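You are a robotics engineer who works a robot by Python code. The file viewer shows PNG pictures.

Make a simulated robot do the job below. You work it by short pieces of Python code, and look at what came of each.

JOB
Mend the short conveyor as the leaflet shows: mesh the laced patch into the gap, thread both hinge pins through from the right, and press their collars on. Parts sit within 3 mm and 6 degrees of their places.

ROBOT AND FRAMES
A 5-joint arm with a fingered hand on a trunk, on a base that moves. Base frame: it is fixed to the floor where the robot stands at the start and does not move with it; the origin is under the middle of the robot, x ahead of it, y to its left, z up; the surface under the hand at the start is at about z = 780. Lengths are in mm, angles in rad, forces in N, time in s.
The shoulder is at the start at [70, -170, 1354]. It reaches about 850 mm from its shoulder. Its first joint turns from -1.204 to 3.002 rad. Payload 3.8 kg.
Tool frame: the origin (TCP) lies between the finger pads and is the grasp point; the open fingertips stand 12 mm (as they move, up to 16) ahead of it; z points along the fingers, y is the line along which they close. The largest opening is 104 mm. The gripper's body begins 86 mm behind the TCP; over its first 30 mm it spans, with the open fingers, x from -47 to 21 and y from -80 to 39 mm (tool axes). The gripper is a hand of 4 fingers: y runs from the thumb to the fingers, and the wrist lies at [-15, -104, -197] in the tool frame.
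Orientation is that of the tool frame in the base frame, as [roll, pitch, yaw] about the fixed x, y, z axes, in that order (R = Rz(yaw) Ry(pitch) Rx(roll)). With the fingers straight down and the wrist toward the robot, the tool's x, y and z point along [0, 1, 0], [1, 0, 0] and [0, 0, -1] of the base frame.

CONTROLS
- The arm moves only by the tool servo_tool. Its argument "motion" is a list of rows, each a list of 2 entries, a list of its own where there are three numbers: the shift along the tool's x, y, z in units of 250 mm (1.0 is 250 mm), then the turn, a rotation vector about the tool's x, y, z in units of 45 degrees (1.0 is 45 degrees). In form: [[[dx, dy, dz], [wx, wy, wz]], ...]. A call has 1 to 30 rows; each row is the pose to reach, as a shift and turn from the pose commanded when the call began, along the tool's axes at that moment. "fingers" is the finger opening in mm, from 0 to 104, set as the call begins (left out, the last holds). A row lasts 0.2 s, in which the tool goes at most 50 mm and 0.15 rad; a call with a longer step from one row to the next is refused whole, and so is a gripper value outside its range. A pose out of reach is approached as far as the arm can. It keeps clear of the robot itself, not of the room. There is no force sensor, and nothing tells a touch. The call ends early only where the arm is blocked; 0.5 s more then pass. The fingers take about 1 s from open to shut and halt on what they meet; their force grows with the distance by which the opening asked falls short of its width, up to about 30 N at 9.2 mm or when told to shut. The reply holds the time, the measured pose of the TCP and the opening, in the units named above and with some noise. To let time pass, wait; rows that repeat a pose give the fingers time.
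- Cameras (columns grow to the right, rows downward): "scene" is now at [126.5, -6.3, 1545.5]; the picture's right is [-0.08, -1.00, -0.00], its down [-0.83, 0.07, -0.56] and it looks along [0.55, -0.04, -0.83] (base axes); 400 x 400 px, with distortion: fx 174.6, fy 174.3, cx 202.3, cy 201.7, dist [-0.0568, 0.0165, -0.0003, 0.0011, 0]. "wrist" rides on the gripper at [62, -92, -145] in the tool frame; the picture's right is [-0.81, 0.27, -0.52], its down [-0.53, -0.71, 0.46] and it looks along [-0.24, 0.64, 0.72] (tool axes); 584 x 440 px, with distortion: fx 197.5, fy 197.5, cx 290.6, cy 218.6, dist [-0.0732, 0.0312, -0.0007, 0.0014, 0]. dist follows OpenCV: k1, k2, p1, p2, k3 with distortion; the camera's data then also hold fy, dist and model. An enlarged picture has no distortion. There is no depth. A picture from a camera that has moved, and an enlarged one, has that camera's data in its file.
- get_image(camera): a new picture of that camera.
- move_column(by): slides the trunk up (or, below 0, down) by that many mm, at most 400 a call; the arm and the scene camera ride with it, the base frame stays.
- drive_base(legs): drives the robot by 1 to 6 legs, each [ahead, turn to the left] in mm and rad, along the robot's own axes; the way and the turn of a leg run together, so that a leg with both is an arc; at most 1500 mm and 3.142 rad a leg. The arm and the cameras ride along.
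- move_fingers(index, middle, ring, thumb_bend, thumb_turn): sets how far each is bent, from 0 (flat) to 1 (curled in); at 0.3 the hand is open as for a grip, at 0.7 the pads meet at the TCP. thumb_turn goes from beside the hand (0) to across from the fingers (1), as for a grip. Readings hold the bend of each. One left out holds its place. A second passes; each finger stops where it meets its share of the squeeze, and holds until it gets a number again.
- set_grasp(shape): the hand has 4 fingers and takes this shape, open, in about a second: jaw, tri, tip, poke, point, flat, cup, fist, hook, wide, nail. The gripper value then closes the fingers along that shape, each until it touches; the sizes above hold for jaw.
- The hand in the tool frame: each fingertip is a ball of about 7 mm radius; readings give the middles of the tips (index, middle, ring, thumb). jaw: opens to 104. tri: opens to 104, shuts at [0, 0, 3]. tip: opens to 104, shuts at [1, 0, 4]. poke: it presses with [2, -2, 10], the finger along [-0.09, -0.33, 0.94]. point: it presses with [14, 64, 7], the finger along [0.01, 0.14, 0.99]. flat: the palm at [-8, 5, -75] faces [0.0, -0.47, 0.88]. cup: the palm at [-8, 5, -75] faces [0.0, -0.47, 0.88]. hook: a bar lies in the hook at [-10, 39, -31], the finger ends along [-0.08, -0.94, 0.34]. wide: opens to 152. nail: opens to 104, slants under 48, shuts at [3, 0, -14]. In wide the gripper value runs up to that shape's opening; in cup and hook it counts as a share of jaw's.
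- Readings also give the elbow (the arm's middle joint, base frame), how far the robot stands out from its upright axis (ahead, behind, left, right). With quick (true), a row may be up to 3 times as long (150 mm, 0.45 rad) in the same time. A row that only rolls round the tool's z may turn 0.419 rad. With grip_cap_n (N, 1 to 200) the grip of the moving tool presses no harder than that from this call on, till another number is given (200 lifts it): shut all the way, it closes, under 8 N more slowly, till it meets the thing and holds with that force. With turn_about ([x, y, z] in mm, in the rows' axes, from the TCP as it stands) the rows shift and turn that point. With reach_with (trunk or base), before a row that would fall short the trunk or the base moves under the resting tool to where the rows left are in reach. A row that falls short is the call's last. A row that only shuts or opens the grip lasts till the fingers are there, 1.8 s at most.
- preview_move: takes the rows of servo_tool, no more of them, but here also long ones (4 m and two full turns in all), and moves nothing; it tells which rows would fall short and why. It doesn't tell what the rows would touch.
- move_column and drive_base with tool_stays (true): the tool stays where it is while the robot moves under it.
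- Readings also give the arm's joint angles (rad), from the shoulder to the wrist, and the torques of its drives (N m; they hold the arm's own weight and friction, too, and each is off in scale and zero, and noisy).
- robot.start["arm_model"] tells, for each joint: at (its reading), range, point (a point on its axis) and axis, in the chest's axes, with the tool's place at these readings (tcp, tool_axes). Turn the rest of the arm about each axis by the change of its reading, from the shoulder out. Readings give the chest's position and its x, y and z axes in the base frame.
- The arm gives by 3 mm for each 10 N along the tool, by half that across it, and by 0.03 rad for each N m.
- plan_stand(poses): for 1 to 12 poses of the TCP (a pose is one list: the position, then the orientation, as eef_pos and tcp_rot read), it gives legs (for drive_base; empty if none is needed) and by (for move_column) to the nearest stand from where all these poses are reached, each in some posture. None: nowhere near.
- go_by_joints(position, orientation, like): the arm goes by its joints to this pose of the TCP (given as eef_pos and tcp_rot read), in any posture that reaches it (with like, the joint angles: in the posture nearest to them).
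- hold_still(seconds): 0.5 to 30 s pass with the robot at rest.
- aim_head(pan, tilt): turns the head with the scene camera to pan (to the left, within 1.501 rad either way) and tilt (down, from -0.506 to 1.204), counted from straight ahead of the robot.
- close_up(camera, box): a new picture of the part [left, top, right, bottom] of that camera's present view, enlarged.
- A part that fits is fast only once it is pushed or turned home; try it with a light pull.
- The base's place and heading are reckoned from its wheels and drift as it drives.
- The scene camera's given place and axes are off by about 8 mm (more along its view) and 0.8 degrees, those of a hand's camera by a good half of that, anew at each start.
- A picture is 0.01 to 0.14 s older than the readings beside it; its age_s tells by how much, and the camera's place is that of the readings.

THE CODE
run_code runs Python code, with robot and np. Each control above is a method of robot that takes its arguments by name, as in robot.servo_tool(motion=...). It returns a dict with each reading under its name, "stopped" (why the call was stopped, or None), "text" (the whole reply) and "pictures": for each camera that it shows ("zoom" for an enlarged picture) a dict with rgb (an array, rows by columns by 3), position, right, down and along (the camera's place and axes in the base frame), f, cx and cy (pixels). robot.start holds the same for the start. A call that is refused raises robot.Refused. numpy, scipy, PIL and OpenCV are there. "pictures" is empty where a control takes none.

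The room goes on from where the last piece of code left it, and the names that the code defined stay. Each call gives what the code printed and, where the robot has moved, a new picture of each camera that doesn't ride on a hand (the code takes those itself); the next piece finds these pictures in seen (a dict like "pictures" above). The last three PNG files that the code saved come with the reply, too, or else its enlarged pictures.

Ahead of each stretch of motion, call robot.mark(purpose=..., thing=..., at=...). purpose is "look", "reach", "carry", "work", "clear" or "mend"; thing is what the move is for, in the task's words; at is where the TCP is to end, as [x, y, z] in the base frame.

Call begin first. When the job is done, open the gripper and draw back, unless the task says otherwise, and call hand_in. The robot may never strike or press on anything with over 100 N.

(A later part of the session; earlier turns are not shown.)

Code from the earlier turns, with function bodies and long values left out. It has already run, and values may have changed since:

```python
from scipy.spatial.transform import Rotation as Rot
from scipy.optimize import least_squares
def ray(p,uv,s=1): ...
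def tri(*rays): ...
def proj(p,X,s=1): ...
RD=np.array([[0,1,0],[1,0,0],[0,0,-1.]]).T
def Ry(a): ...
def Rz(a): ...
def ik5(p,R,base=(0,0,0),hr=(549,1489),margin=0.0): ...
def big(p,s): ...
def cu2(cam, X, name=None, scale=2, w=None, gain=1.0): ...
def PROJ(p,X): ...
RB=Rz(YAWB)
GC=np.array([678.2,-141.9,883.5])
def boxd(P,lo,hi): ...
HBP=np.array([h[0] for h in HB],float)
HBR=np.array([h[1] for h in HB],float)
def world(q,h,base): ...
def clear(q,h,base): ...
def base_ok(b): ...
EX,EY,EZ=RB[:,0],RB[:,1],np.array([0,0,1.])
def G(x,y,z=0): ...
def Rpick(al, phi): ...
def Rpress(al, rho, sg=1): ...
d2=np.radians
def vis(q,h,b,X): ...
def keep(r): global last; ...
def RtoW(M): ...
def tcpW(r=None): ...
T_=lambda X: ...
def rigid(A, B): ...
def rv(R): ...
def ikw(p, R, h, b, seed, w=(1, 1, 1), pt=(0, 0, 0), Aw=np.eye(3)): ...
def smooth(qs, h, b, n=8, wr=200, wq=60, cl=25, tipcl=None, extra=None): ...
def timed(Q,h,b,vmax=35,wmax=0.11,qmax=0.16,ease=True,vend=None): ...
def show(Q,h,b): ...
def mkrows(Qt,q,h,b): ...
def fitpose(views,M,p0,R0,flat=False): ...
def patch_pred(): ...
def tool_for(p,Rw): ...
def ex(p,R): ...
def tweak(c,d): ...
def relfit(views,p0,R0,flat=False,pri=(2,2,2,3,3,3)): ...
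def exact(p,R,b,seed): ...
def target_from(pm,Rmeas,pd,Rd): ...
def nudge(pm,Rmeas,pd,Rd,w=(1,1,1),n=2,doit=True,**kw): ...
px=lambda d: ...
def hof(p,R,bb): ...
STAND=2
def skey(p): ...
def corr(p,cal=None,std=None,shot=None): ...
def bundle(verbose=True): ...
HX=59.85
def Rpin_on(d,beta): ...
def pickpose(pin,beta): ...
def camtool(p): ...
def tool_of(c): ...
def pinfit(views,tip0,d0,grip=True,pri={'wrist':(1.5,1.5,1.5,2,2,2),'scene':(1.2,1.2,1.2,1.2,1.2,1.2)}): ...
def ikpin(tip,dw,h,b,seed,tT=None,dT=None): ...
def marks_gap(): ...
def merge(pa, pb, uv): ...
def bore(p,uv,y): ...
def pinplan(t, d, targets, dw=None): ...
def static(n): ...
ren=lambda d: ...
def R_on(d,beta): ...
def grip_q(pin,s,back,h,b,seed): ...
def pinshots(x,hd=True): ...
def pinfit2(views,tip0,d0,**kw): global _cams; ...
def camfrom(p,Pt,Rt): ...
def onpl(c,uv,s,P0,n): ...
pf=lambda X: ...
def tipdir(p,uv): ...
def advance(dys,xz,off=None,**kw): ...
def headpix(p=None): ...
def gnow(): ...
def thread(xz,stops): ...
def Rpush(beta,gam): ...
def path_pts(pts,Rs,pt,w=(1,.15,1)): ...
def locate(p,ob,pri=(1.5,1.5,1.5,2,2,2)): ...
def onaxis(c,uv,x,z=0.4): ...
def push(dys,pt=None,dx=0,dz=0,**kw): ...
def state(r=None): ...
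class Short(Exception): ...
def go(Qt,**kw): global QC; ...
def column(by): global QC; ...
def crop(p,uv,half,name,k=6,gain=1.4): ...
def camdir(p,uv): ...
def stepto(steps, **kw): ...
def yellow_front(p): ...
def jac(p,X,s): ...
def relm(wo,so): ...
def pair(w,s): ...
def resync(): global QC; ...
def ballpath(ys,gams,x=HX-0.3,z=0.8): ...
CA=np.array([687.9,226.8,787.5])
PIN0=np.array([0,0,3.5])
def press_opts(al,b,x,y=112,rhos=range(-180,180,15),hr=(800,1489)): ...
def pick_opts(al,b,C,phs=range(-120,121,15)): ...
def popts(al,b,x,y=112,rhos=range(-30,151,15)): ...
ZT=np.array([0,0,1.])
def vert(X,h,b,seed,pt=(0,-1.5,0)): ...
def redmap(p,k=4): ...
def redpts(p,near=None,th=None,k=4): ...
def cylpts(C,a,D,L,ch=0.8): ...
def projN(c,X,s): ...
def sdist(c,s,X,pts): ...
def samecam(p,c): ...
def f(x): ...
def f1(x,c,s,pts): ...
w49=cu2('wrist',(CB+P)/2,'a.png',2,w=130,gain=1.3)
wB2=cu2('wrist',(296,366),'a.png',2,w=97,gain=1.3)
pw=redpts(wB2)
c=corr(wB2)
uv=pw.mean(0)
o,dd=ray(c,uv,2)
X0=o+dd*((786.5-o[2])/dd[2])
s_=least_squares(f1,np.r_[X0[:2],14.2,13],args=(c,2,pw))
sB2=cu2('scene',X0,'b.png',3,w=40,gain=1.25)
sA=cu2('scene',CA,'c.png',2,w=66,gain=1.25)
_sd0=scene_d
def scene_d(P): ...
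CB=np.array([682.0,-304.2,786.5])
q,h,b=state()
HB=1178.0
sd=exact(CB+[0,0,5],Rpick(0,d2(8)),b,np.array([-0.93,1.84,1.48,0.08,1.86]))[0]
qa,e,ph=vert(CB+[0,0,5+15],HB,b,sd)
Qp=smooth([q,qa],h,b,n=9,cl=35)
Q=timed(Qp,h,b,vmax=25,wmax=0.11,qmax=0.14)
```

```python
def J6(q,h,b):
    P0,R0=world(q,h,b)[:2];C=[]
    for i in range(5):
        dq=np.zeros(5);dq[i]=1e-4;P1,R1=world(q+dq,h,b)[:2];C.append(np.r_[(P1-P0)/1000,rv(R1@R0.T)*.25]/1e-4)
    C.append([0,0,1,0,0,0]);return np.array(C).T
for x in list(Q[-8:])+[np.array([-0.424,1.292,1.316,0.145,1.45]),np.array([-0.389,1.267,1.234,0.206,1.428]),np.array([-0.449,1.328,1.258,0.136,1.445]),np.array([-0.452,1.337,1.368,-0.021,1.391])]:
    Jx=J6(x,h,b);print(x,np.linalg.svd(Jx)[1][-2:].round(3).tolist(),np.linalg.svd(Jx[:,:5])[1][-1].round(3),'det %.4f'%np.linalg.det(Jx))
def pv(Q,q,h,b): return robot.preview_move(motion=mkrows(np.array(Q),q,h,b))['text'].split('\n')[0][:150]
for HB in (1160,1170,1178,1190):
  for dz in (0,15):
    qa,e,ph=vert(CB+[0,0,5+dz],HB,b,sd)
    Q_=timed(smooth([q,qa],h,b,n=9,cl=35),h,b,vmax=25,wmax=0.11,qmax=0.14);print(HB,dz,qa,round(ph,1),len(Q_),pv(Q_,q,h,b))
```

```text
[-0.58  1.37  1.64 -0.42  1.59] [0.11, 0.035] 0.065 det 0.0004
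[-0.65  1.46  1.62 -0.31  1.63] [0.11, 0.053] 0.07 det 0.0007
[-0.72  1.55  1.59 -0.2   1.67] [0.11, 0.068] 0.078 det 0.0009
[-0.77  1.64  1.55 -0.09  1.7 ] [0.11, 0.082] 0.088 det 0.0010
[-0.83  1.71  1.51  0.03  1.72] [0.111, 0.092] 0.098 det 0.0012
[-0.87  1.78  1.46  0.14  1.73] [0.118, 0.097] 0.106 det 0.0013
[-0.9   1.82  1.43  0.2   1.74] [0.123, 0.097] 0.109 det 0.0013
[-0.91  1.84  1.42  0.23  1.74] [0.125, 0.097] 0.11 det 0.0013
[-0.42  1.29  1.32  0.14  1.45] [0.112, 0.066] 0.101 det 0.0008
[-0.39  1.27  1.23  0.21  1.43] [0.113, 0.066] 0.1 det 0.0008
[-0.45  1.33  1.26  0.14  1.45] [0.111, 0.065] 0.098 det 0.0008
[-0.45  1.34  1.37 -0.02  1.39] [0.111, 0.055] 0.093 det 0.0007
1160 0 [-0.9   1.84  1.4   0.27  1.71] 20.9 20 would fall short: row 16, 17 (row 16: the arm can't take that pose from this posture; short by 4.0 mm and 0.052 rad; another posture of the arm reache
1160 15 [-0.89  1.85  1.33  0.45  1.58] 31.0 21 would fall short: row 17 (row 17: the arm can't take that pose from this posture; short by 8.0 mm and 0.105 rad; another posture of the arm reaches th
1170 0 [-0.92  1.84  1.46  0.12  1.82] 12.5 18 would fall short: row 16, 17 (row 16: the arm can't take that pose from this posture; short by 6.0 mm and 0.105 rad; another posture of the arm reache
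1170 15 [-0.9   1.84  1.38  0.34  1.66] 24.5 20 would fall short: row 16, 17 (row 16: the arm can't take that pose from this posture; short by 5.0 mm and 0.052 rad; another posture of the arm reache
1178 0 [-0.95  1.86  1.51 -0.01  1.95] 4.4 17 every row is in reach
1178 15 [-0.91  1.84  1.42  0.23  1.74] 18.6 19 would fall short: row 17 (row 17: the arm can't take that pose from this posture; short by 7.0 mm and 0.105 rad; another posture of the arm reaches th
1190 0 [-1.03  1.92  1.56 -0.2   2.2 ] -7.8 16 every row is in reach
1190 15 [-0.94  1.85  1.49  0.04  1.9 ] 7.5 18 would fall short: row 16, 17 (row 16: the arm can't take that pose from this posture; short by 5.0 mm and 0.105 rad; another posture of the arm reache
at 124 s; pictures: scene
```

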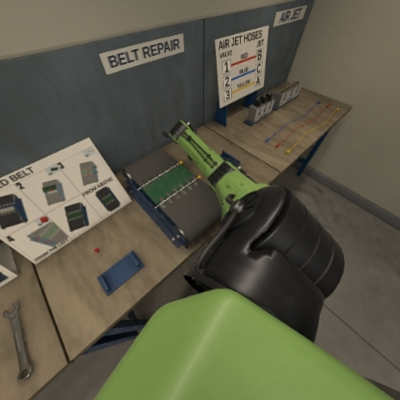

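```python
for be in (0,4,-4):
  for ph in (-14,-10,-6,-2):
    R_=Rz(d2(ph))@Ry(-d2(be))@RD
    for qq,hh in ik5(CB+[0,0,5],R_,b,(1000,1300),0.0):
        print(be,ph,round(hh),qq,[int(clear(qq,hh+dz,b)[0]) for dz in (0,15,30,50,70,90)],int(clear(qq,hh,b)[1]))
```

```text
0 -14 1199 [-1.09  1.97  1.58 -0.29  2.35] [14, 19, 21, 29, 32, 41] 44
0 -10 1194 [-1.04  1.93  1.57 -0.24  2.25] [15, 21, 23, 31, 32, 39] 47
0 -6 1189 [-1.01  1.9   1.56 -0.18  2.15] [16, 24, 26, 29, 30, 38] 50
0 -2 1185 [-0.98  1.88  1.54 -0.12  2.07] [17, 23, 24, 27, 28, 37] 54
4 -14 1187 [-1.    1.88  1.64 -0.37  2.24] [13, 16, 17, 24, 29, 38] 40
4 -10 1184 [-0.96  1.84  1.63 -0.31  2.14] [16, 19, 20, 27, 31, 39] 43
4 -6 1181 [-0.93  1.81  1.61 -0.24  2.05] [17, 22, 23, 29, 31, 39] 47
4 -2 1179 [-0.9   1.78  1.59 -0.17  1.96] [18, 23, 26, 28, 30, 38] 51
-4 -10 1204 [-1.12  2.01  1.51 -0.16  2.34] [13, 22, 26, 30, 31, 38] 51
-4 -6 1198 [-1.09  1.98  1.5  -0.11  2.25] [14, 23, 24, 28, 29, 36] 54
-4 -2 1192 [-1.06  1.96  1.49 -0.05  2.16] [15, 22, 22, 27, 27, 35] 57
at 124 s; pictures: none, as the robot has not moved
```

```python
Rg=Rz(d2(-10))@Ry(-d2(3))@RD;CT=np.array([0,-1.5,5.0])  # collar's centre in the tool
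qg,HB=exact(CB-Rg@CT,Rg,b,np.array([-0.98,1.86,1.62,-0.29,2.17]));print(qg,HB)
Q=timed(smooth([q,qg],h,b,n=9,cl=35),h,b,vmax=25,wmax=0.11,qmax=0.14)
print([int(clear(x,h,b)[0]) for x in Q],[int(clear(x,h,b)[1]) for x in Q],pv(Q,q,h,b))
assert min(clear(x,h,b)[0] for x in Q)>20
robot.mark(purpose='reach',thing='first collar',at=[682.0,-304.2,791.5])
r=go(Q)
P,R=tcpW();print(P,r['fingertips'])
w50=cu2('wrist',(CB*2+P)/3,'a.png',2,w=130,gain=1.3)
r_=robot.get_image(camera='wrist')['pictures']['wrist'];r_['s']=2;big(r_,2).save('b.png')
s50=cu2('scene',CB,'c.png',2.3,gain=1.25);print(PROJ(w50,CB))
```

```text
[-0.98  1.87  1.61 -0.29  2.17] 1185.5332522746564
[39, 33, 31, 31, 37, 30, 30, 30, 32, 36, 38, 35, 32, 31, 31] [79, 72, 65, 59, 50, 47, 50, 56, 64, 76, 88, 97, 98, 98, 98] every row is in reach
stopped None t 127.3 eef [661.7, -303.9, 851.4] [3.09, -0.003, 1.405] gap 33.5 q [-0.981, 1.866, 0.0, 1.613, 0.0, -0.288, 2.168] base [116.0, 133.2, 0.212] chest [117.7, 132.3, 1245.6]
joint error [ 0.8 -4.4  2.5 -1.1 -1.9] mrad; read - aim [-2.06 -0.63 -0.24]
[ 681.26 -305.05  851.4 ] [[8.7, 24.5, 3.9], [-9.0, 24.1, 4.6], [-24.7, -6.4, -55.4], [-0.3, -24.7, 3.3]]
[491.04 613.85]
at 127 s; pictures: scene, a.png, b.png, c.png
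```

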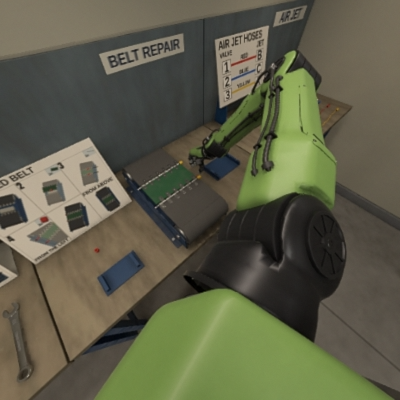

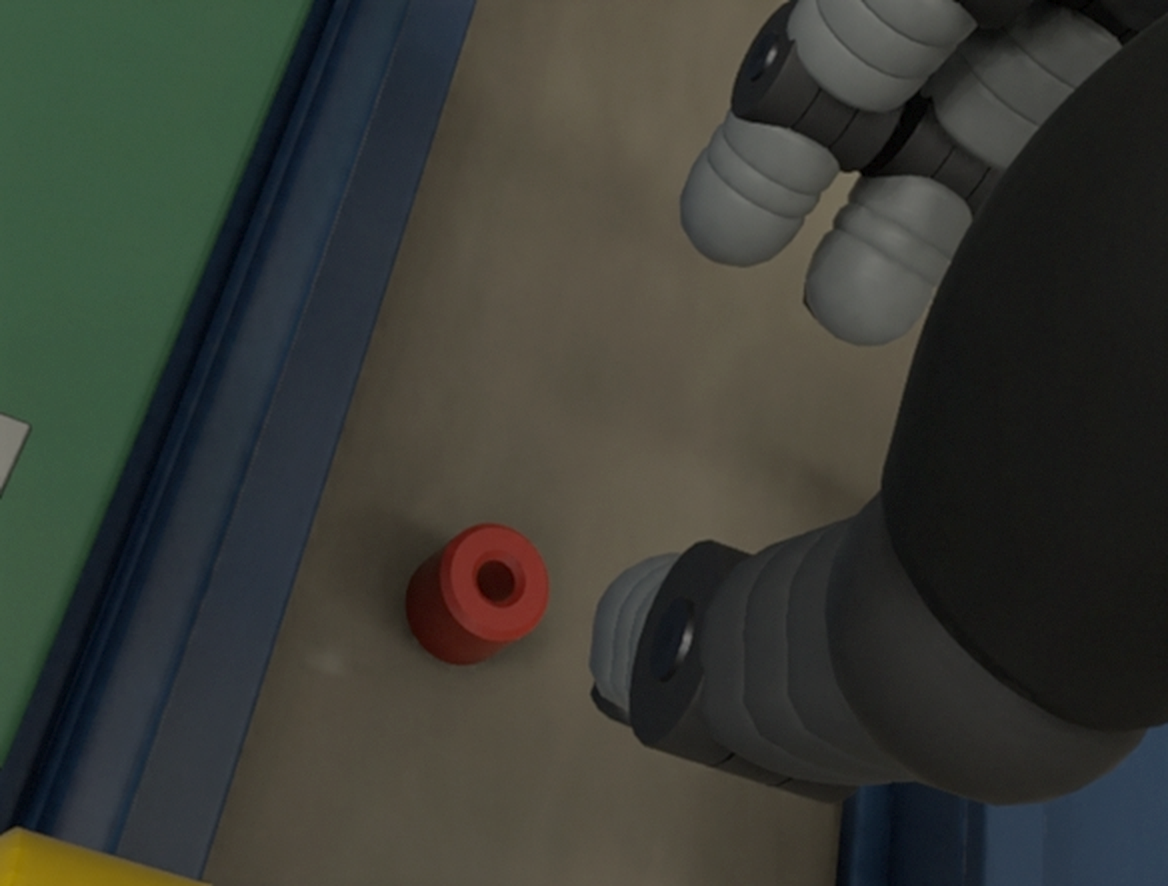

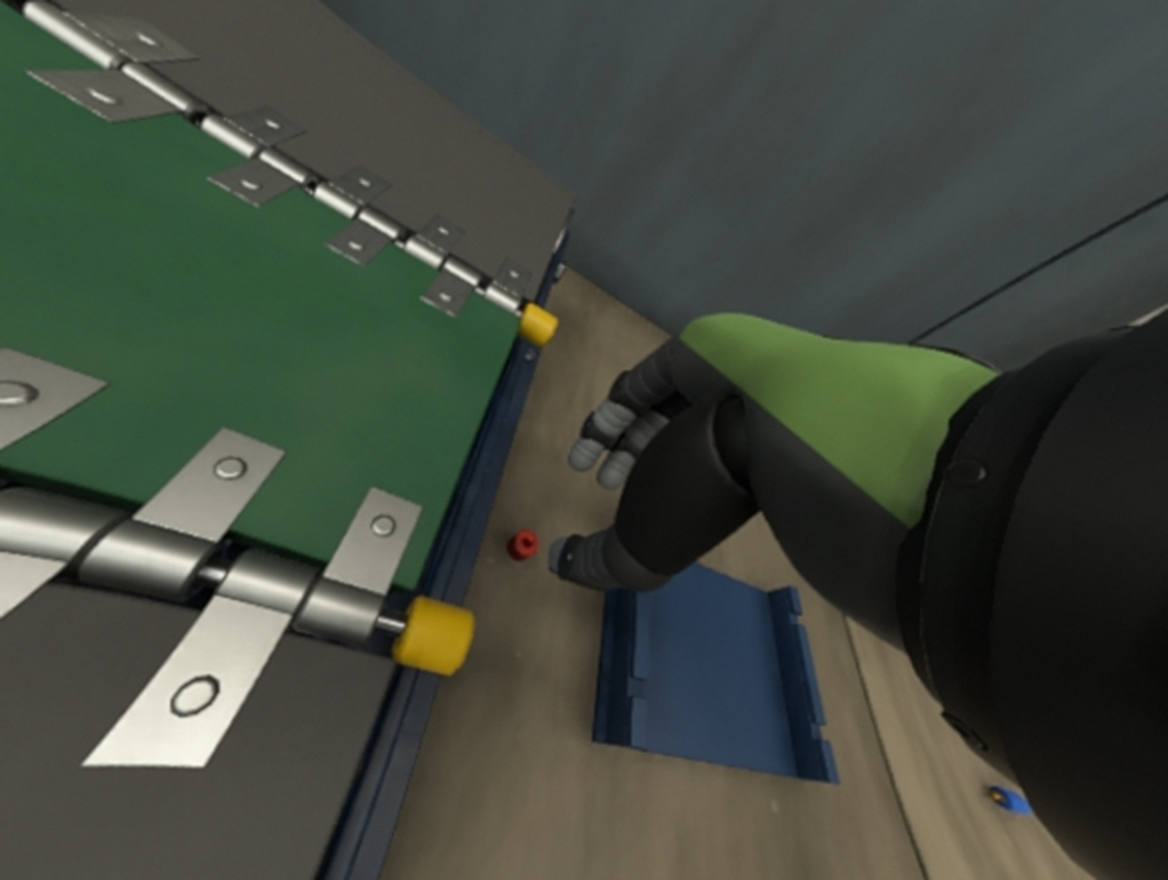

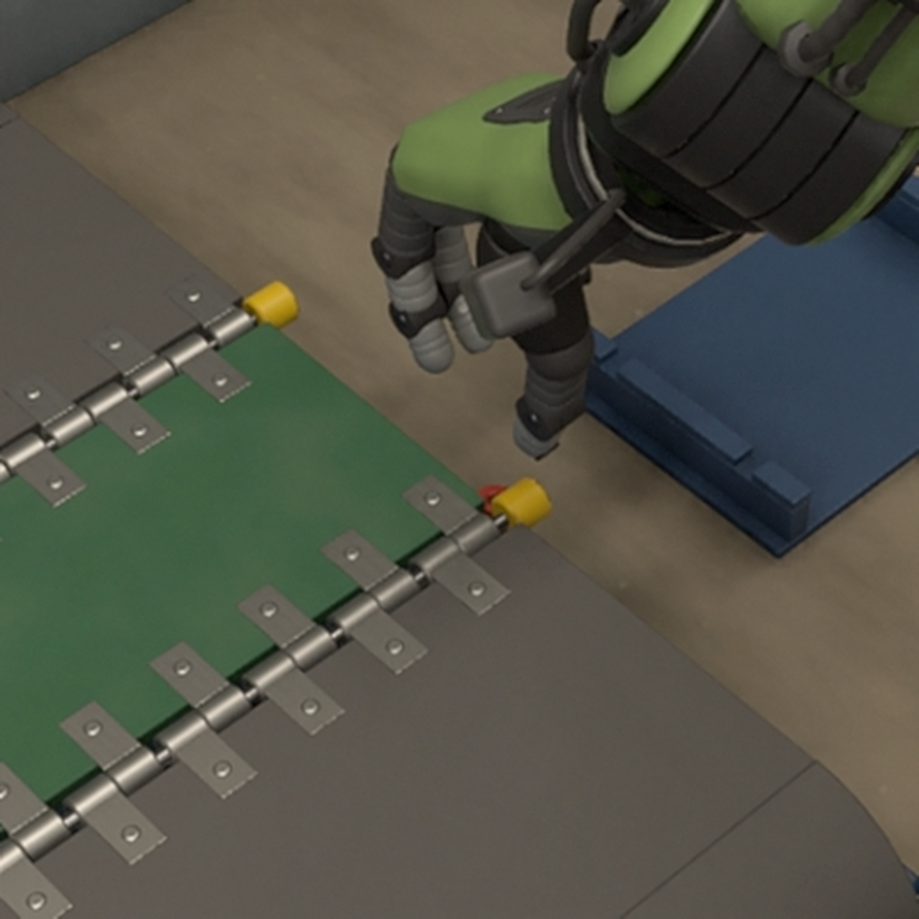

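```python
wide=r_;wide['cam']='wrist';wide['stand']=STAND
ob={'qn5':(382,524),'qn4':(229,467),'cn5':(195,695),'cf5':(514,274),'qf5':(445,296),'cf4':(443,230),'qf4':(355,246),'cf3':(365,183),'qf3':(250,185),'cf2':(272,125),'qf2':(102,96)}
cwide=locate(wide,ob);print({n:(proj(cwide,static(n),2)-uv).round(1).tolist() for n,uv in ob.items()})
c50=samecam(w50,cwide);Pt,Rt=tool_of(c50);print('tool by rivets',Pt,'read',P,'model',world(*state())[0])
def facepts(p,uv0,rad):
    return None
p50=redpts(w50)
for c in (c50,corr(w50)):
    s_=least_squares(f1,np.r_[CB[:2],14.2,13],args=(c,2,p50));print('on z=780:',s_.x,np.sqrt((s_.fun**2).mean()))
    X,e=tri(ray(c,(498,583),2),ray(corr(wB2),(618,435),2));print('top centre',X,e)
X,e=tri(ray(c50,(498,583),2),ray(corr(sB2),(664,684),3));print('with head cam',X,e)
```

```text
locate rms 0.67 [-1.5 -0.8  0.2  0.2 -1.3 -1.8]
{'qn5': [0.1, 2.0], 'qn4': [-0.8, 1.2], 'cn5': [-0.5, -1.2], 'cf5': [-0.4, -0.3], 'qf5': [0.6, 0.6], 'cf4': [0.1, 0.3], 'qf4': [0.7, -0.6], 'cf3': [-0.8, -1.3], 'qf3': [0.2, -0.4], 'cf2': [-0.2, -1.7], 'qf2': [1.2, 0.7]}
tool by rivets [ 680.8  -305.4   851.83] read [ 681.26 -305.05  851.4 ] model [ 683.32 -304.42  851.64]
on z=780: [ 682.54 -302.85   14.54   13.27] 1.3053083653788746
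top centre [ 681.93 -303.43  793.08] [0.61, 0.61]
on z=780: [ 683.82 -301.81   14.51   13.26] 1.309220228551865
top centre [ 682.75 -302.57  794.14] [1.18, 1.18]
with head cam [ 682.15 -303.01  792.53] [0.02, 0.02]
at 127 s; pictures: none, as the robot has not moved
```

```python
CB=np.array([682.2,-303.1,786.5])
r=column(-58.5)
P,R=tcpW();print(P,r['chest position'],r['joint torques'])
w51=cu2('wrist',CB+[0,0,4],'a.png',2,w=97,gain=1.3)
r_=robot.get_image(camera='wrist')['pictures']['wrist'];r_['s']=2;big(r_,2).save('b.png')
def colfit(p,cam=None,C0=None,a=None,pts=None,D=14.4,L=13.1,freeaxis=False):
    # collar's centre in the tool frame, from its outline in one wrist picture
    c=camfrom(p,np.zeros(3),np.eye(3));pts=redpts(p) if pts is None else pts
    def un(x):
        aa=np.array(a,float)+(np.r_[x[3:5]/100,0] if freeaxis else 0);return x[:3],aa/np.linalg.norm(aa)
    def f(x):
        C_,aa=un(x);d_=sdist(c,p['s'],cylpts(C_,aa,D,L),pts);return np.r_[d_,x[3:5]/8 if freeaxis else []]
    x=np.r_[C0,0,0] if freeaxis else np.array(C0,float)
    for fs in (6,2,1): s=least_squares(f,x,loss='cauchy',f_scale=fs);x=s.x
    inl=np.abs(s.fun[:len(pts)])<2.5;print('collar in tool',x[:3].round(2),'axis',un(x)[1].round(3),'inliers %d/%d rms %.2f'%(inl.sum(),len(pts),np.sqrt((s.fun[:len(pts)][inl]**2).mean())));return un(x)
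aT=-EZ@R;C_,a_=colfit(w51,C0=(CB-P)@R,a=aT);print('expected',(CB-P)@R,aT)
```

```text
stopped None t 128.6 eef [664.0, -303.0, 794.1] [3.094, 0.004, 1.404] gap 34.1 q [-0.99, 1.878, 0.0, 1.611, 0.0, -0.291, 2.176] base [116.0, 133.2, 0.212] chest [118.3, 132.6, 1190.8]
[ 683.57 -304.17  794.1 ] [118.3, 132.6, 1190.8] [7.88, 7.29, 0.98, -1.45, 0.02, -0.42, -0.06]
collar in tool [ 2.96 -0.85  6.14] axis [ 0.   -0.05  1.  ] inliers 108/206 rms 0.92
expected [ 0.84 -1.89  7.52] [ 0.   -0.05  1.  ]
at 129 s; pictures: scene, a.png, b.png
```

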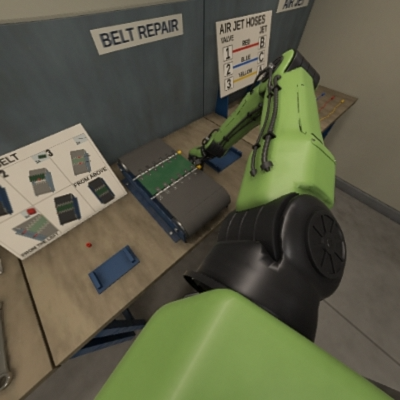

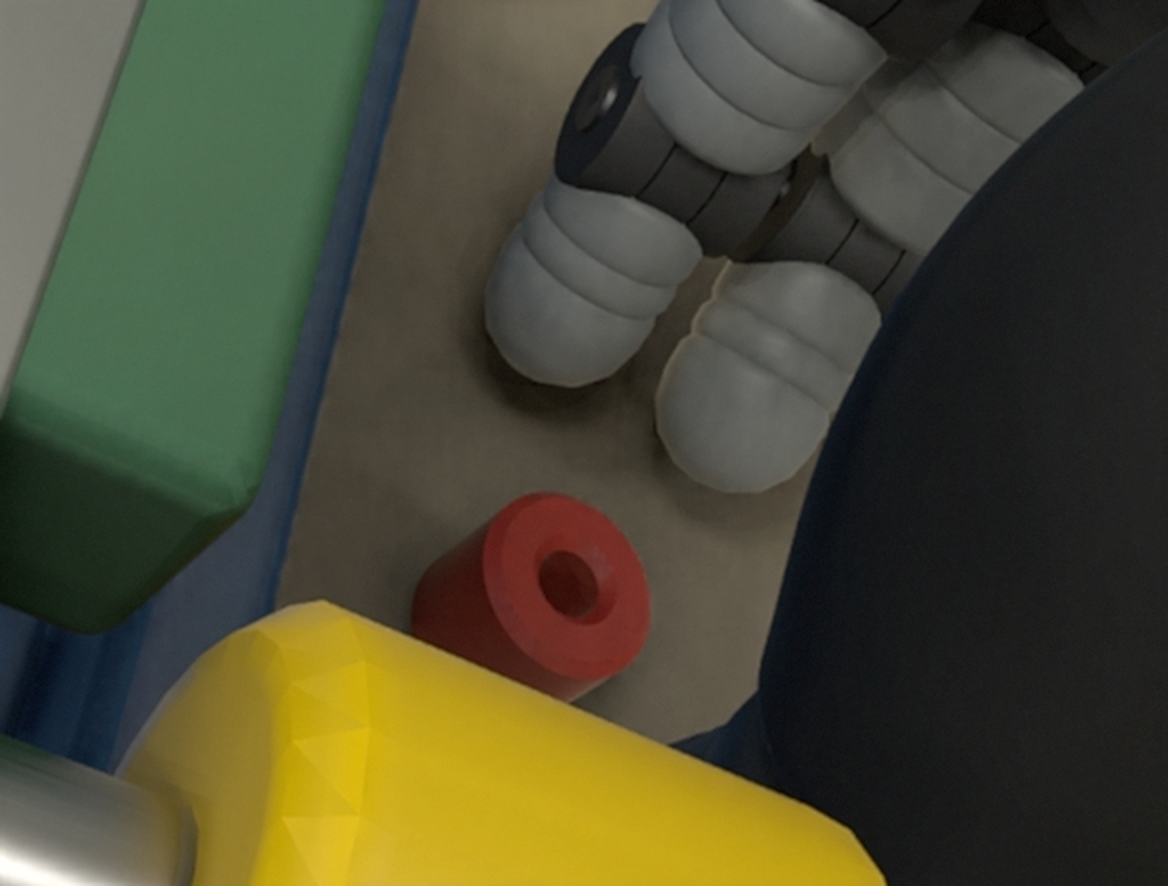

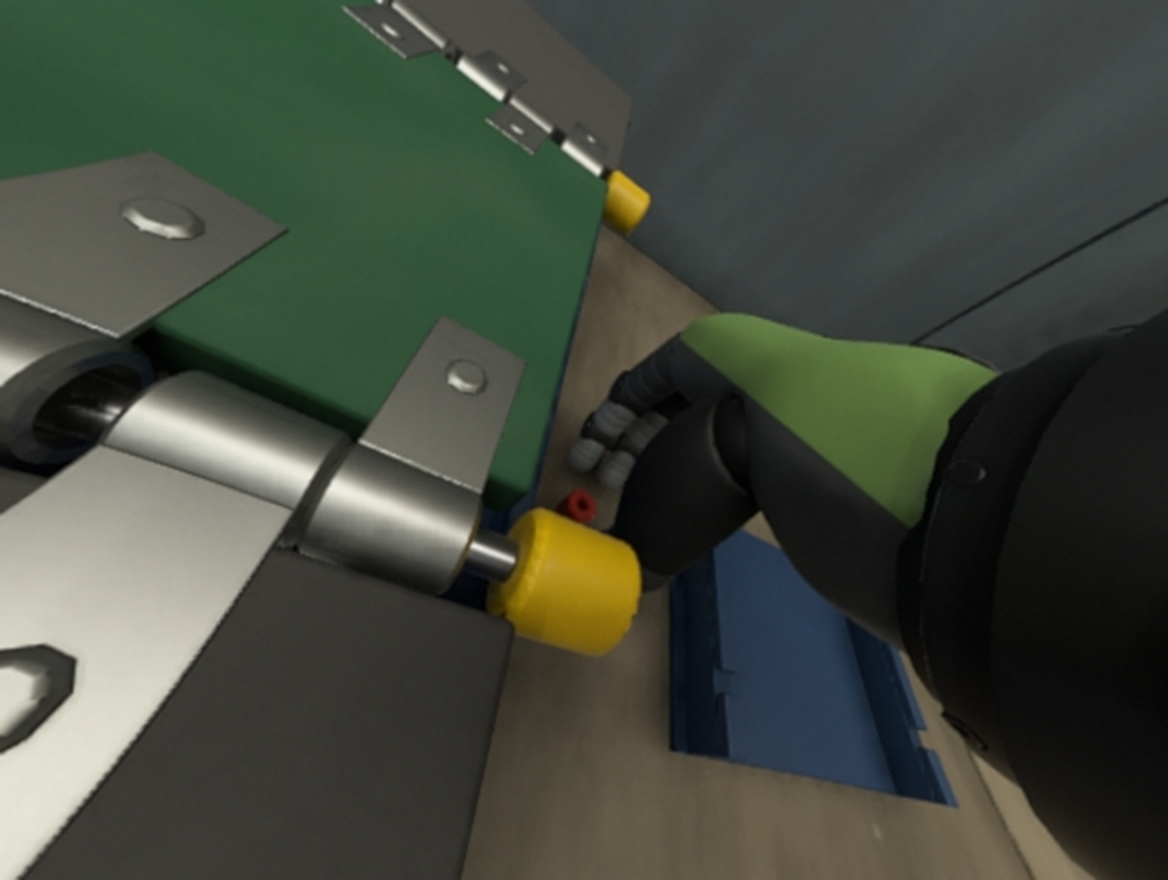

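```python
def toolshift(sh,aT=None,n=2,**kw):
    # shift along the tool's axes, keeping the direction aT; the roll about it is left to the arm
    q,h,b=state();P,R=world(q,h,b)[:2];aT=ZT if aT is None else aT;out=[];sd=q;pt=np.array([0,0,5.])
    for f in np.linspace(0,1,n+1)[1:]:
        sd,e,_=ikpin(P+R@pt+R@np.array(sh,float)*f,R@aT,h,b,sd,pt,aT);out.append(sd)
    print('turn deg',np.degrees(R.T@rv(world(sd,h,b)[1]@R.T)),'e %.2f'%e,sd);return go(np.array(out),**kw)
resync()
r=toolshift([3.1,-1.3,-0.2],aT,fingers=24)
P,R=tcpW();print(P,r['joint torques'],r['fingertips'])
w52=cu2('wrist',CB+[0,0,4],'a.png',2,w=97,gain=1.3)
aT=-EZ@R;C_,a_=colfit(w52,C0=(CB-P)@R,a=aT)
```

```text
turn deg [-0.    0.03 -0.53] e 0.00 [-0.99  1.88  1.62 -0.29  2.17]
stopped None t 129.5 eef [661.8, -300.8, 793.3] [3.095, 0.002, 1.414] gap 23.4 q [-0.984, 1.873, 0.0, 1.618, 0.0, -0.291, 2.166] base [116.0, 133.2, 0.212] chest [117.9, 132.5, 1190.6]
joint error [ 1.8 -2.9 -2.5  3.4  0.2] mrad; read - aim [-0.69 -1.14 -2.15]
[ 681.39 -301.95  793.3 ] [9.16, 7.61, 1.21, -1.3, 0.01, -0.4, -0.02] [[9.1, 18.7, 3.7], [-8.1, 19.4, 3.9], [-24.7, -6.4, -55.4], [-0.7, -19.6, 2.4]]
collar in tool [-2.04  5.63 12.37] axis [ 0.   -0.05  1.  ] inliers 82/176 rms 1.08
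at 130 s; pictures: scene, a.png
```

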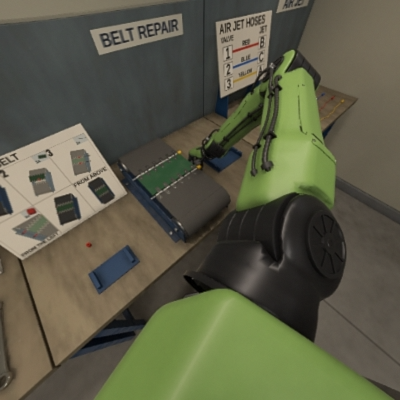

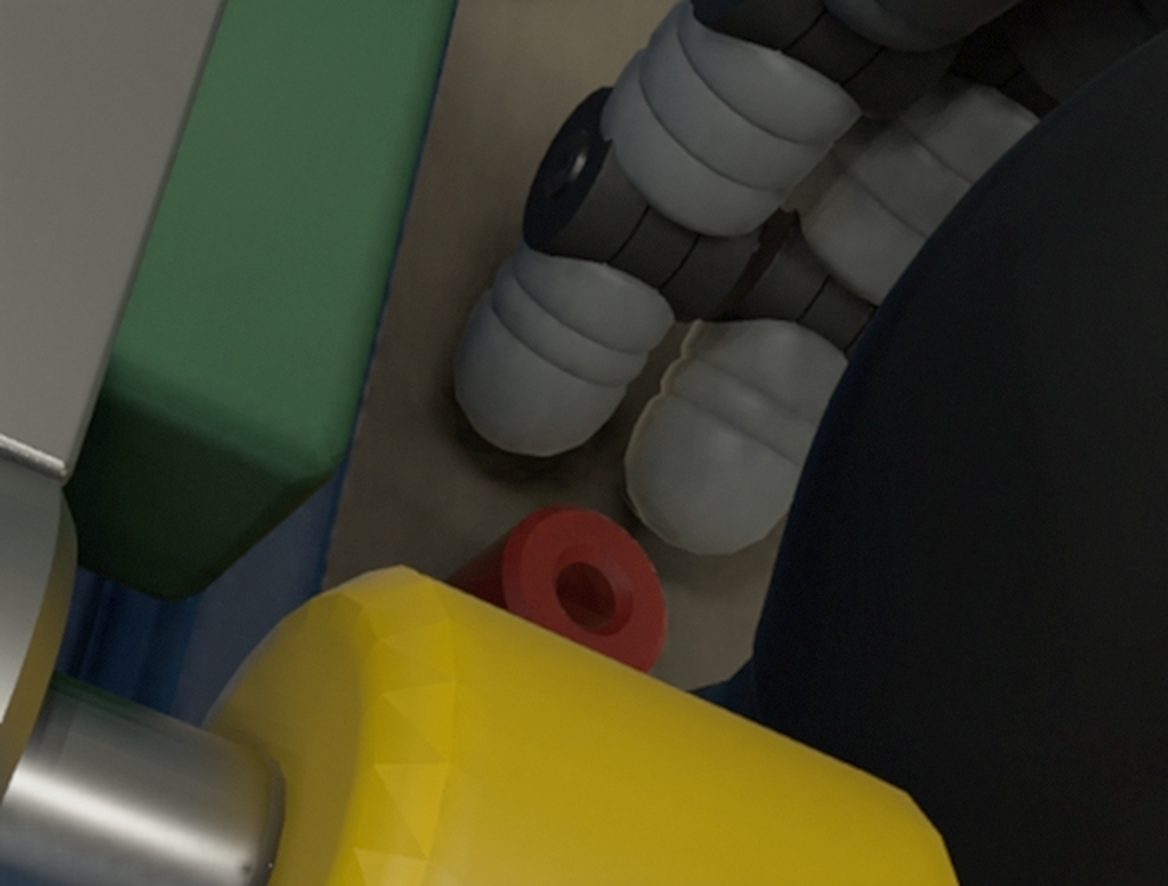

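```python
r=keep(robot.servo_tool(motion=[[[0,0,0],[0,0,0]]],fingers=0,grip_cap_n=7.5))
print(r['fingertips'],r['bend'],r['joint torques'])
w53=cu2('wrist',CB+[0,0,4],'a.png',2,w=97,gain=1.3)
```

```text
stopped None t 130.6 eef [661.9, -301.0, 793.3] [3.094, 0.002, 1.414] gap 7.8 q [-0.983, 1.871, 0.0, 1.62, 0.0, -0.291, 2.164] base [116.0, 133.2, 0.212] chest [118.0, 132.3, 1190.6]
[[8.8, 8.4, 4.5], [-8.2, 11.1, 3.1], [-25.0, -7.0, -55.9], [0.2, -13.4, 3.8]] [0.69, 0.68, 0.96, 0.66, 1.0] [8.52, 7.64, 1.03, -1.72, 0.01, -0.43, -0.08]
at 131 s; pictures: scene, a.png
```

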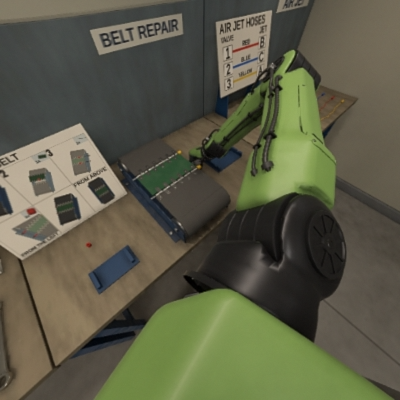

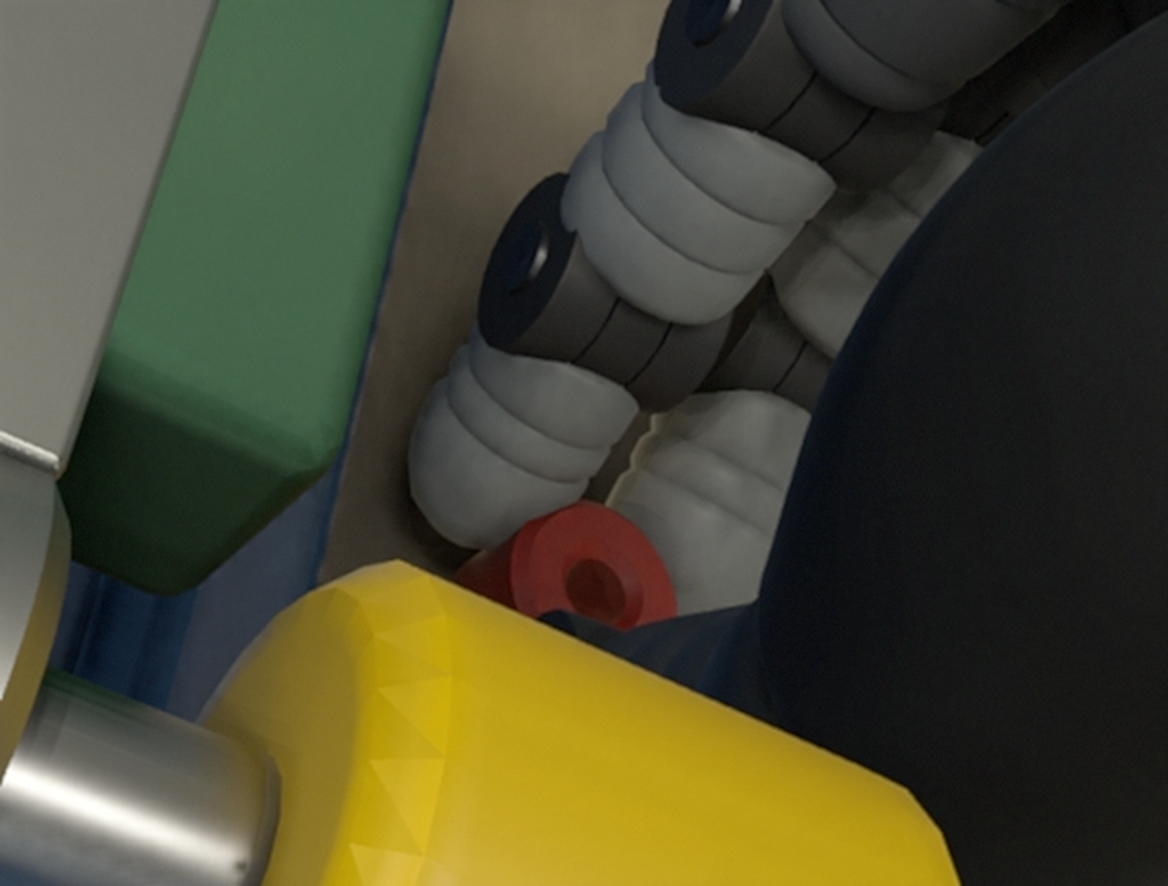

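```python
wide=robot.get_image(camera='wrist')['pictures']['wrist'];wide.update(s=2,cam='wrist',stand=STAND);im=big(wide,2).point(lambda v:min(255,int(255*(v/255)**(1/1.3))));im.save('b.png')
print({n:PROJ(wide,static(n)).round().tolist() for n in ('qn5','qn4','cn5','cf5','qf5','cf4','qf4')})
print(crop(w53,(590,575),100,'a.png',k=4,gain=1.6))
```

```text
{'qn5': [482.0, 374.0], 'qn4': [196.0, 219.0], 'cn5': [44.0, 669.0], 'cf5': [599.0, 143.0], 'qf5': [528.0, 134.0], 'cf4': [514.0, 72.0], 'qf4': [407.0, 39.0]}
(490, 475)
at 131 s; pictures: b.png, a.png
```

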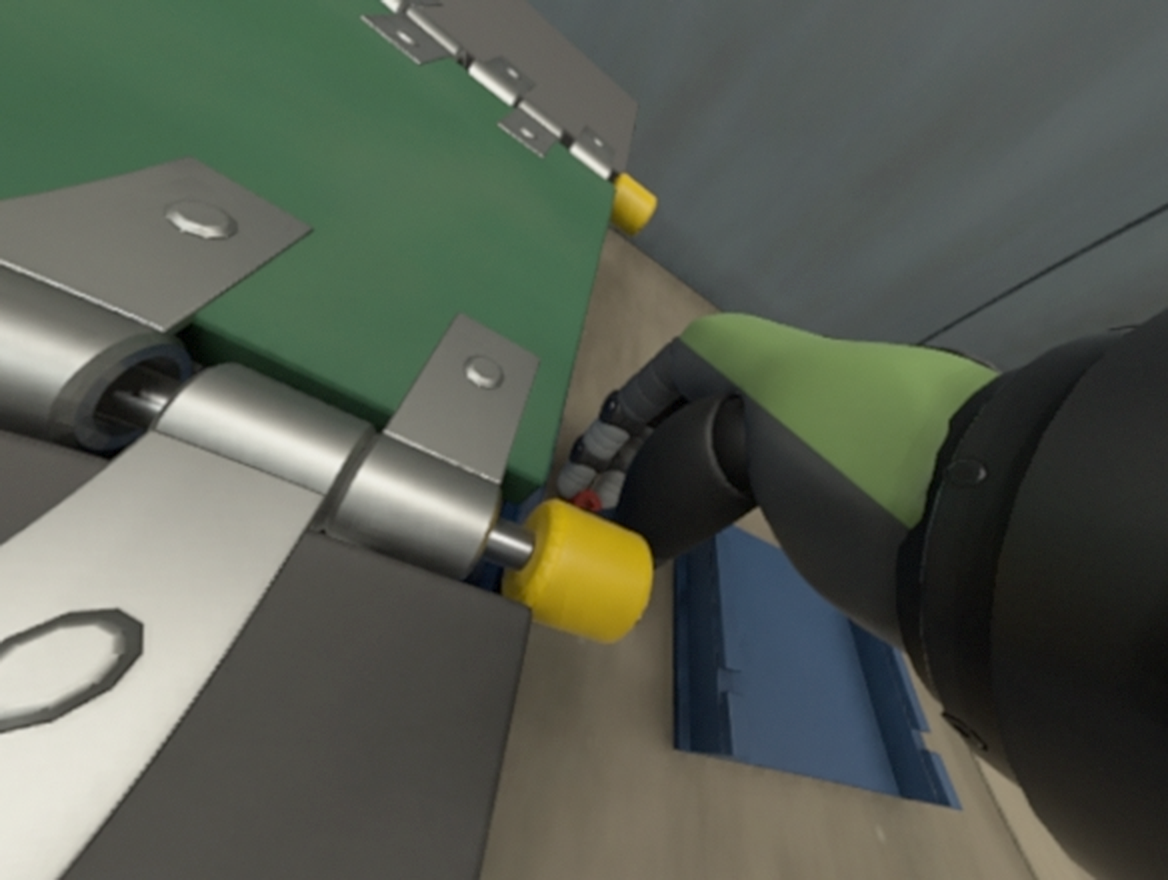

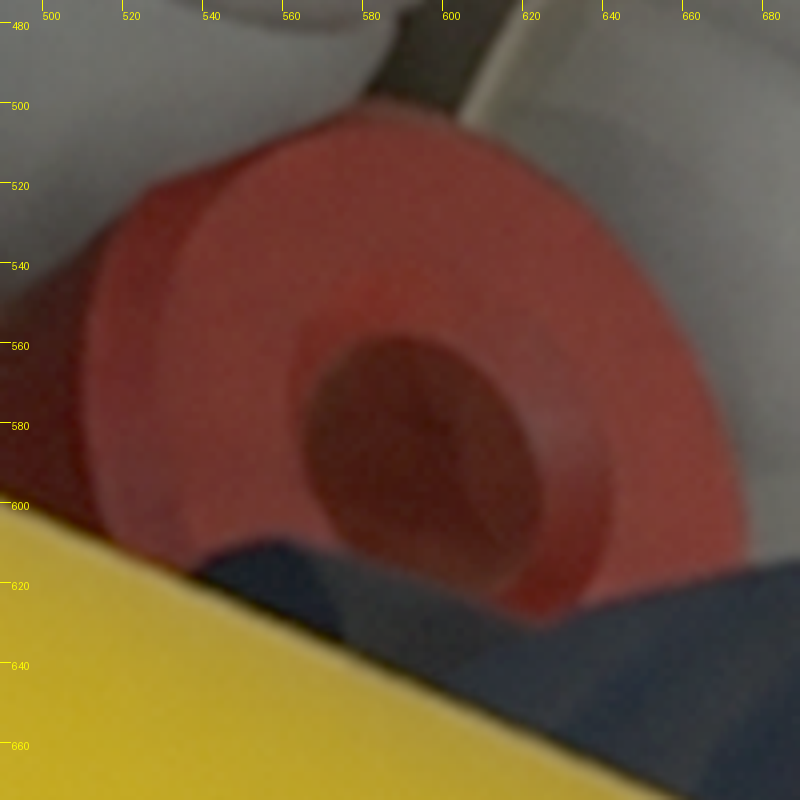

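```python
ob={'qn5':(484,372),'qn4':(201,219),'cn5':(52,668),'cf5':(599,142),'qf5':(528,132),'cf4':(513,73),'qf4':(405,37)}
cwide=locate(wide,ob);c53=samecam(w53,cwide);Pt,Rt=tool_of(c53);print(Pt,tcpW()[0])
o,dd=ray(c53,(602.3,587),2);Xt=o+dd*((793.05-o[2])/dd[2]);topT=(Xt-Pt)@Rt;aT=-EZ@Rt;print('top centre world',Xt,'in tool',topT,'axis',aT)
ct=camfrom(w53,np.zeros(3),np.eye(3));distT=np.linalg.norm(topT-ct['position']);print(distT)
q,h,b=state()
print([int(clear(q,h+dz,b)[0]) for dz in range(0,200,20)])
B3=np.array([125,330,d2(40)])
for rho in (45,52,60,70):
    R_=Rpress(0,d2(rho))
    for x_ in (HX,-HX):
        for y_ in (160,125,108):
            so=ik5(G(x_,y_,.8)-R_@PIN0,R_,B3,(900,1470),0.0)
            print(rho,x_,y_,[(qq.round(2).tolist(),round(hh),np.round(clear(qq,hh,B3)).tolist(),vis(qq,hh,B3,G(x_,112,1))) for qq,hh in so])
```

```text
locate rms 0.80 [-0.1  0.3 -0.2  0.5 -0.5 -2.3]
[ 680.75 -302.5   793.31] [ 681.49 -302.15  793.3 ]
top centre world [ 682.81 -303.15  793.05] in tool [-0.29  2.13  0.37] axis [ 0.   -0.05  1.  ]
181.49009168233212
[17, 17, 23, 28, 34, 46, 62, 79, 98, 116]
45 59.85 160 [([-0.17, 1.09, 1.78, -1.92, -0.41], 1167, [52.0, 73.0, 271.0], [25, -6, 59, 59])]
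45 59.85 125 [([-0.27, 1.08, 1.67, -1.77, -0.33], 1211, [42.0, 108.0, 267.0], [18, -18, 28, 54])]
45 59.85 108 [([-0.31, 1.08, 1.62, -1.7, -0.29], 1228, [26.0, 110.0, 266.0], [16, -22, 13, 52])]
45 -59.85 160 []
45 -59.85 125 [([-0.64, 1.08, 2.0, -1.91, -0.0], 1246, [42.0, 107.0, 240.0], [-18, -38, 27, 33])]
45 -59.85 108 [([-0.68, 1.08, 1.94, -1.84, 0.03], 1260, [26.0, 107.0, 245.0], [-20, -37, 13, 31])]
52 59.85 160 [([-0.12, 1.03, 1.72, -1.92, -0.54], 1185, [50.0, 78.0, 263.0], [24, -4, 60, 57])]
52 59.85 125 [([-0.21, 1.02, 1.6, -1.75, -0.47], 1229, [42.0, 112.0, 258.0], [17, -15, 29, 51])]
52 59.85 108 [([-0.24, 1.02, 1.55, -1.68, -0.44], 1246, [26.0, 116.0, 257.0], [15, -21, 13, 49])]
52 -59.85 160 []
52 -59.85 125 [([-0.57, 1.0, 1.92, -1.88, -0.16], 1268, [42.0, 114.0, 238.0], [-17, -36, 28, 30])]
52 -59.85 108 [([-0.6, 1.0, 1.87, -1.81, -0.13], 1282, [26.0, 114.0, 241.0], [-19, -34, 13, 28])]
60 59.85 160 [([-0.06, 0.98, 1.64, -1.92, -0.69], 1203, [48.0, 87.0, 254.0], [23, -1, 61, 55])]
60 59.85 125 [([-0.14, 0.96, 1.51, -1.75, -0.63], 1248, [43.0, 119.0, 248.0], [15, -11, 30, 49])]
60 59.85 108 [([-0.16, 0.95, 1.45, -1.67, -0.61], 1265, [26.0, 124.0, 247.0], [13, -18, 15, 47])]
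60 -59.85 160 []
60 -59.85 125 [([-0.49, 0.92, 1.83, -1.85, -0.34], 1292, [43.0, 121.0, 231.0], [-17, -32, 28, 27])]
60 -59.85 108 [([-0.52, 0.92, 1.77, -1.78, -0.32], 1307, [26.0, 121.0, 233.0], [-19, -35, 13, 25])]
70 59.85 160 [([0.01, 0.92, 1.53, -1.93, -0.87], 1219, [46.0, 99.0, 246.0], [21, 5, 63, 53])]
70 59.85 125 [([-0.05, 0.9, 1.39, -1.75, -0.82], 1266, [43.0, 112.0, 239.0], [13, -10, 32, 47])]
70 59.85 108 [([-0.06, 0.89, 1.33, -1.68, -0.81], 1283, [26.0, 112.0, 238.0], [10, -16, 18, 45])]
70 -59.85 160 [([-0.35, 0.84, 1.82, -1.98, -0.58], 1286, [44.0, 126.0, 217.0], [-13, -17, 61, 28])]
70 -59.85 125 [([-0.4, 0.83, 1.69, -1.82, -0.54], 1323, [43.0, 126.0, 215.0], [-19, -25, 30, 23])]
70 -59.85 108 [([-0.42, 0.83, 1.63, -1.74, -0.53], 1337, [26.0, 126.0, 215.0], [-22, -32, 15, 21])]
at 131 s; pictures: none, as the robot has not moved
```

```python
CTc=topT+aT*6.5
def Rp(rho,aT=aT):
    # tool orientation that lays the held collar's axis along -EY
    v=np.cross(aT,ZT);return Rpress(0,d2(rho))@Rot.from_rotvec(v).as_matrix()
print(Rp(60)@aT@RB)
for bb in [(125,330,40),(125,380,40),(125,420,38),(125,420,33),(125,470,33),(125,470,28),(90,400,40),(140,450,35)]:
    B_=np.array([bb[0],bb[1],d2(bb[2])]);print(bb,np.round(base_ok(B_)))
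    for x_ in (HX,-HX):
        o=[]
        for rho in (50,60,70,80):
            R_=Rp(rho);s1=ik5(G(x_,108,.8)-R_@CTc,R_,B_,(900,1480),0.0);s2=ik5(G(x_,150,.8)-R_@CTc,R_,B_,(900,1480),0.0)
            if s1 and s2:
                qq,hh=s1[0];o.append((rho,round(hh),round(s2[0][1]-hh),float(qq[2].round(2)),float(s2[0][0][3].round(2)),min(vis(qq,hh,B_,G(x_,112,1))[:2]),min(vis(qq,hh,B_,G(x_,-106,1))[:2])))
        print('   ',round(x_),o)
    print('    A',[(ph,round(hh),float(qq[3].round(2))) for ph in range(-90,61,15) for qq,hh in ik5(CA+[0,0,5],Rz(d2(ph))@Ry(-d2(3))@RD,B_,(900,1480),0.08)])
```

```text
[-0. -1.  0.]
(125, 330, 40) [302. 359.]
    60 [(50, 1260, -43, 1.57, -1.81, -21, 5), (60, 1289, -44, 1.43, -1.8, -20, 20), (70, 1312, -45, 1.29, -1.8, -17, 23), (80, 1324, -45, 1.14, -1.82, -14, 21)]
    -60 [(50, 1285, -37, 1.91, -1.95, -38, -35), (60, 1321, -38, 1.77, -1.91, -33, -18), (70, 1357, -39, 1.61, -1.87, -33, -2), (80, 1389, -39, 1.43, -1.84, -29, 6)]
    A [(-45, 1210, -1.85), (-30, 1247, -1.55), (-15, 1287, -1.23), (0, 1353, -0.83), (15, 1215, -0.75), (30, 1232, -0.47), (45, 1238, -0.2), (60, 1232, 0.07)]
(125, 380, 40) [304. 355.]
    60 [(50, 1294, -28, 1.41, -1.6, -23, 1), (60, 1324, -29, 1.25, -1.58, -18, 19), (70, 1346, -29, 1.08, -1.57, -15, 23), (80, 1356, -27, 0.92, -1.58, -13, 22)]
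    -60 [(50, 1316, -25, 1.76, -1.74, -39, -43), (60, 1354, -27, 1.6, -1.69, -37, -23), (70, 1391, -28, 1.42, -1.64, -31, -4), (80, 1423, -28, 1.21, -1.61, -30, 9)]
    A [(-75, 1271, -1.92), (-60, 1271, -1.77), (-45, 1283, -1.56), (-30, 1300, -1.31), (-15, 1324, -1.02), (0, 1234, -0.86), (0, 1389, -0.62), (15, 1261, -0.59), (30, 1272, -0.31), (45, 1268, -0.04), (60, 1256, 0.21)]
(125, 420, 38) [305. 355.]
    60 [(50, 1297, -23, 1.33, -1.49, -21, 5), (60, 1326, -24, 1.17, -1.47, -15, 23), (70, 1346, -23, 1.0, -1.47, -12, 26), (80, 1351, -20, 0.84, -1.49, -14, 26)]
    -60 [(50, 1322, -20, 1.67, -1.62, -40, -42), (60, 1361, -22, 1.51, -1.57, -35, -21), (70, 1398, -24, 1.32, -1.53, -29, 0), (80, 1427, -23, 1.11, -1.5, -27, 12)]
    A [(-90, 1320, -1.84), (-75, 1302, -1.77), (-60, 1301, -1.62), (-45, 1309, -1.41), (-30, 1323, -1.17), (-15, 1347, -0.88), (0, 1251, -0.75), (0, 1467, -0.29), (15, 1277, -0.47), (30, 1280, -0.19), (45, 1272, 0.07), (60, 1256, 0.31)]
(125, 420, 33) [305. 355.]
    60 [(50, 1251, -34, 1.46, -1.62, -16, 23), (60, 1276, -36, 1.33, -1.62, -13, 34), (70, 1292, -37, 1.2, -1.65, -11, 32), (80, 1293, -37, 1.09, -1.71, -9, 31)]
    -60 [(50, 1294, -26, 1.77, -1.7, -36, -24), (60, 1328, -28, 1.63, -1.67, -29, -5), (70, 1360, -30, 1.47, -1.66, -26, 9), (80, 1385, -31, 1.31, -1.66, -20, 13)]
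    A [(-60, 1232, -1.82), (-45, 1262, -1.56), (-30, 1296, -1.26), (-15, 1346, -0.91), (0, 1219, -0.78), (15, 1232, -0.52), (30, 1240, -0.24), (45, 1237, 0.03), (60, 1224, 0.28)]
(125, 470, 33) [307. 358.]
    60 [(50, 1277, -21, 1.28, -1.41, -14, 19), (60, 1303, -22, 1.13, -1.41, -12, 34), (70, 1317, -21, 0.98, -1.43, -8, 33), (80, 1315, -19, 0.86, -1.49, -5, 33)]
    -60 [(50, 1314, -17, 1.61, -1.51, -38, -30), (60, 1352, -20, 1.45, -1.47, -28, -8), (70, 1385, -21, 1.27, -1.45, -24, 11), (80, 1410, -21, 1.08, -1.44, -20, 16)]
    A [(-90, 1302, -1.83), (-75, 1296, -1.71), (-60, 1304, -1.53), (-45, 1319, -1.3), (-30, 1342, -1.03), (-15, 1391, -0.67), (0, 1249, -0.63), (15, 1265, -0.35), (30, 1265, -0.08), (45, 1254, 0.18), (60, 1236, 0.43)]
(125, 470, 28) [307. 358.]
    60 [(50, 1228, -33, 1.41, -1.54, -11, 40), (60, 1249, -35, 1.29, -1.57, -9, 41), (70, 1257, -37, 1.19, -1.62, -8, 40), (80, 1247, -41, 1.11, -1.72, -4, 42)]
    -60 [(50, 1286, -23, 1.7, -1.59, -29, -10), (60, 1319, -25, 1.57, -1.57, -25, 8), (70, 1348, -28, 1.42, -1.57, -19, 18), (80, 1368, -28, 1.27, -1.6, -17, 18)]
    A [(-60, 1239, -1.72), (-45, 1276, -1.43), (-30, 1320, -1.11), (-15, 1399, -0.67), (0, 1216, -0.65), (15, 1225, -0.39), (30, 1228, -0.12), (45, 1220, 0.15), (60, 1204, 0.41)]
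(90, 400, 40) [339. 390.]
    60 [(50, 1284, -26, 1.25, -1.5, -17, 15), (60, 1310, -26, 1.09, -1.48, -13, 32), (70, 1324, -25, 0.93, -1.49, -9, 30), (80, 1321, -22, 0.8, -1.53, -15, 31)]
    -60 [(50, 1325, -22, 1.59, -1.62, -35, -34), (60, 1362, -24, 1.43, -1.57, -32, -12), (70, 1396, -24, 1.23, -1.53, -27, 10), (80, 1422, -23, 1.02, -1.51, -24, 12)]
    A [(-90, 1305, -1.85), (-75, 1294, -1.77), (-60, 1299, -1.61), (-45, 1313, -1.39), (-30, 1334, -1.14), (-15, 1371, -0.82), (0, 1238, -0.72), (15, 1253, -0.47), (30, 1260, -0.19), (45, 1254, 0.08), (60, 1238, 0.34)]
(140, 450, 35) [291. 341.]
    60 [(50, 1294, -21, 1.34, -1.45, -19, 7), (60, 1323, -23, 1.18, -1.44, -16, 24), (70, 1343, -22, 1.02, -1.44, -12, 28), (80, 1348, -19, 0.87, -1.47, -9, 27)]
    -60 [(50, 1318, -18, 1.68, -1.57, -43, -42), (60, 1356, -20, 1.52, -1.52, -32, -18), (70, 1393, -22, 1.34, -1.49, -29, 2), (80, 1422, -22, 1.13, -1.47, -25, 13)]
    A [(-90, 1317, -1.83), (-75, 1302, -1.75), (-60, 1303, -1.58), (-45, 1311, -1.37), (-30, 1325, -1.12), (-15, 1350, -0.83), (0, 1262, -0.7), (15, 1283, -0.41), (30, 1283, -0.14), (45, 1272, 0.11), (60, 1255, 0.36)]
at 131 s; pictures: none, as the robot has not moved
```

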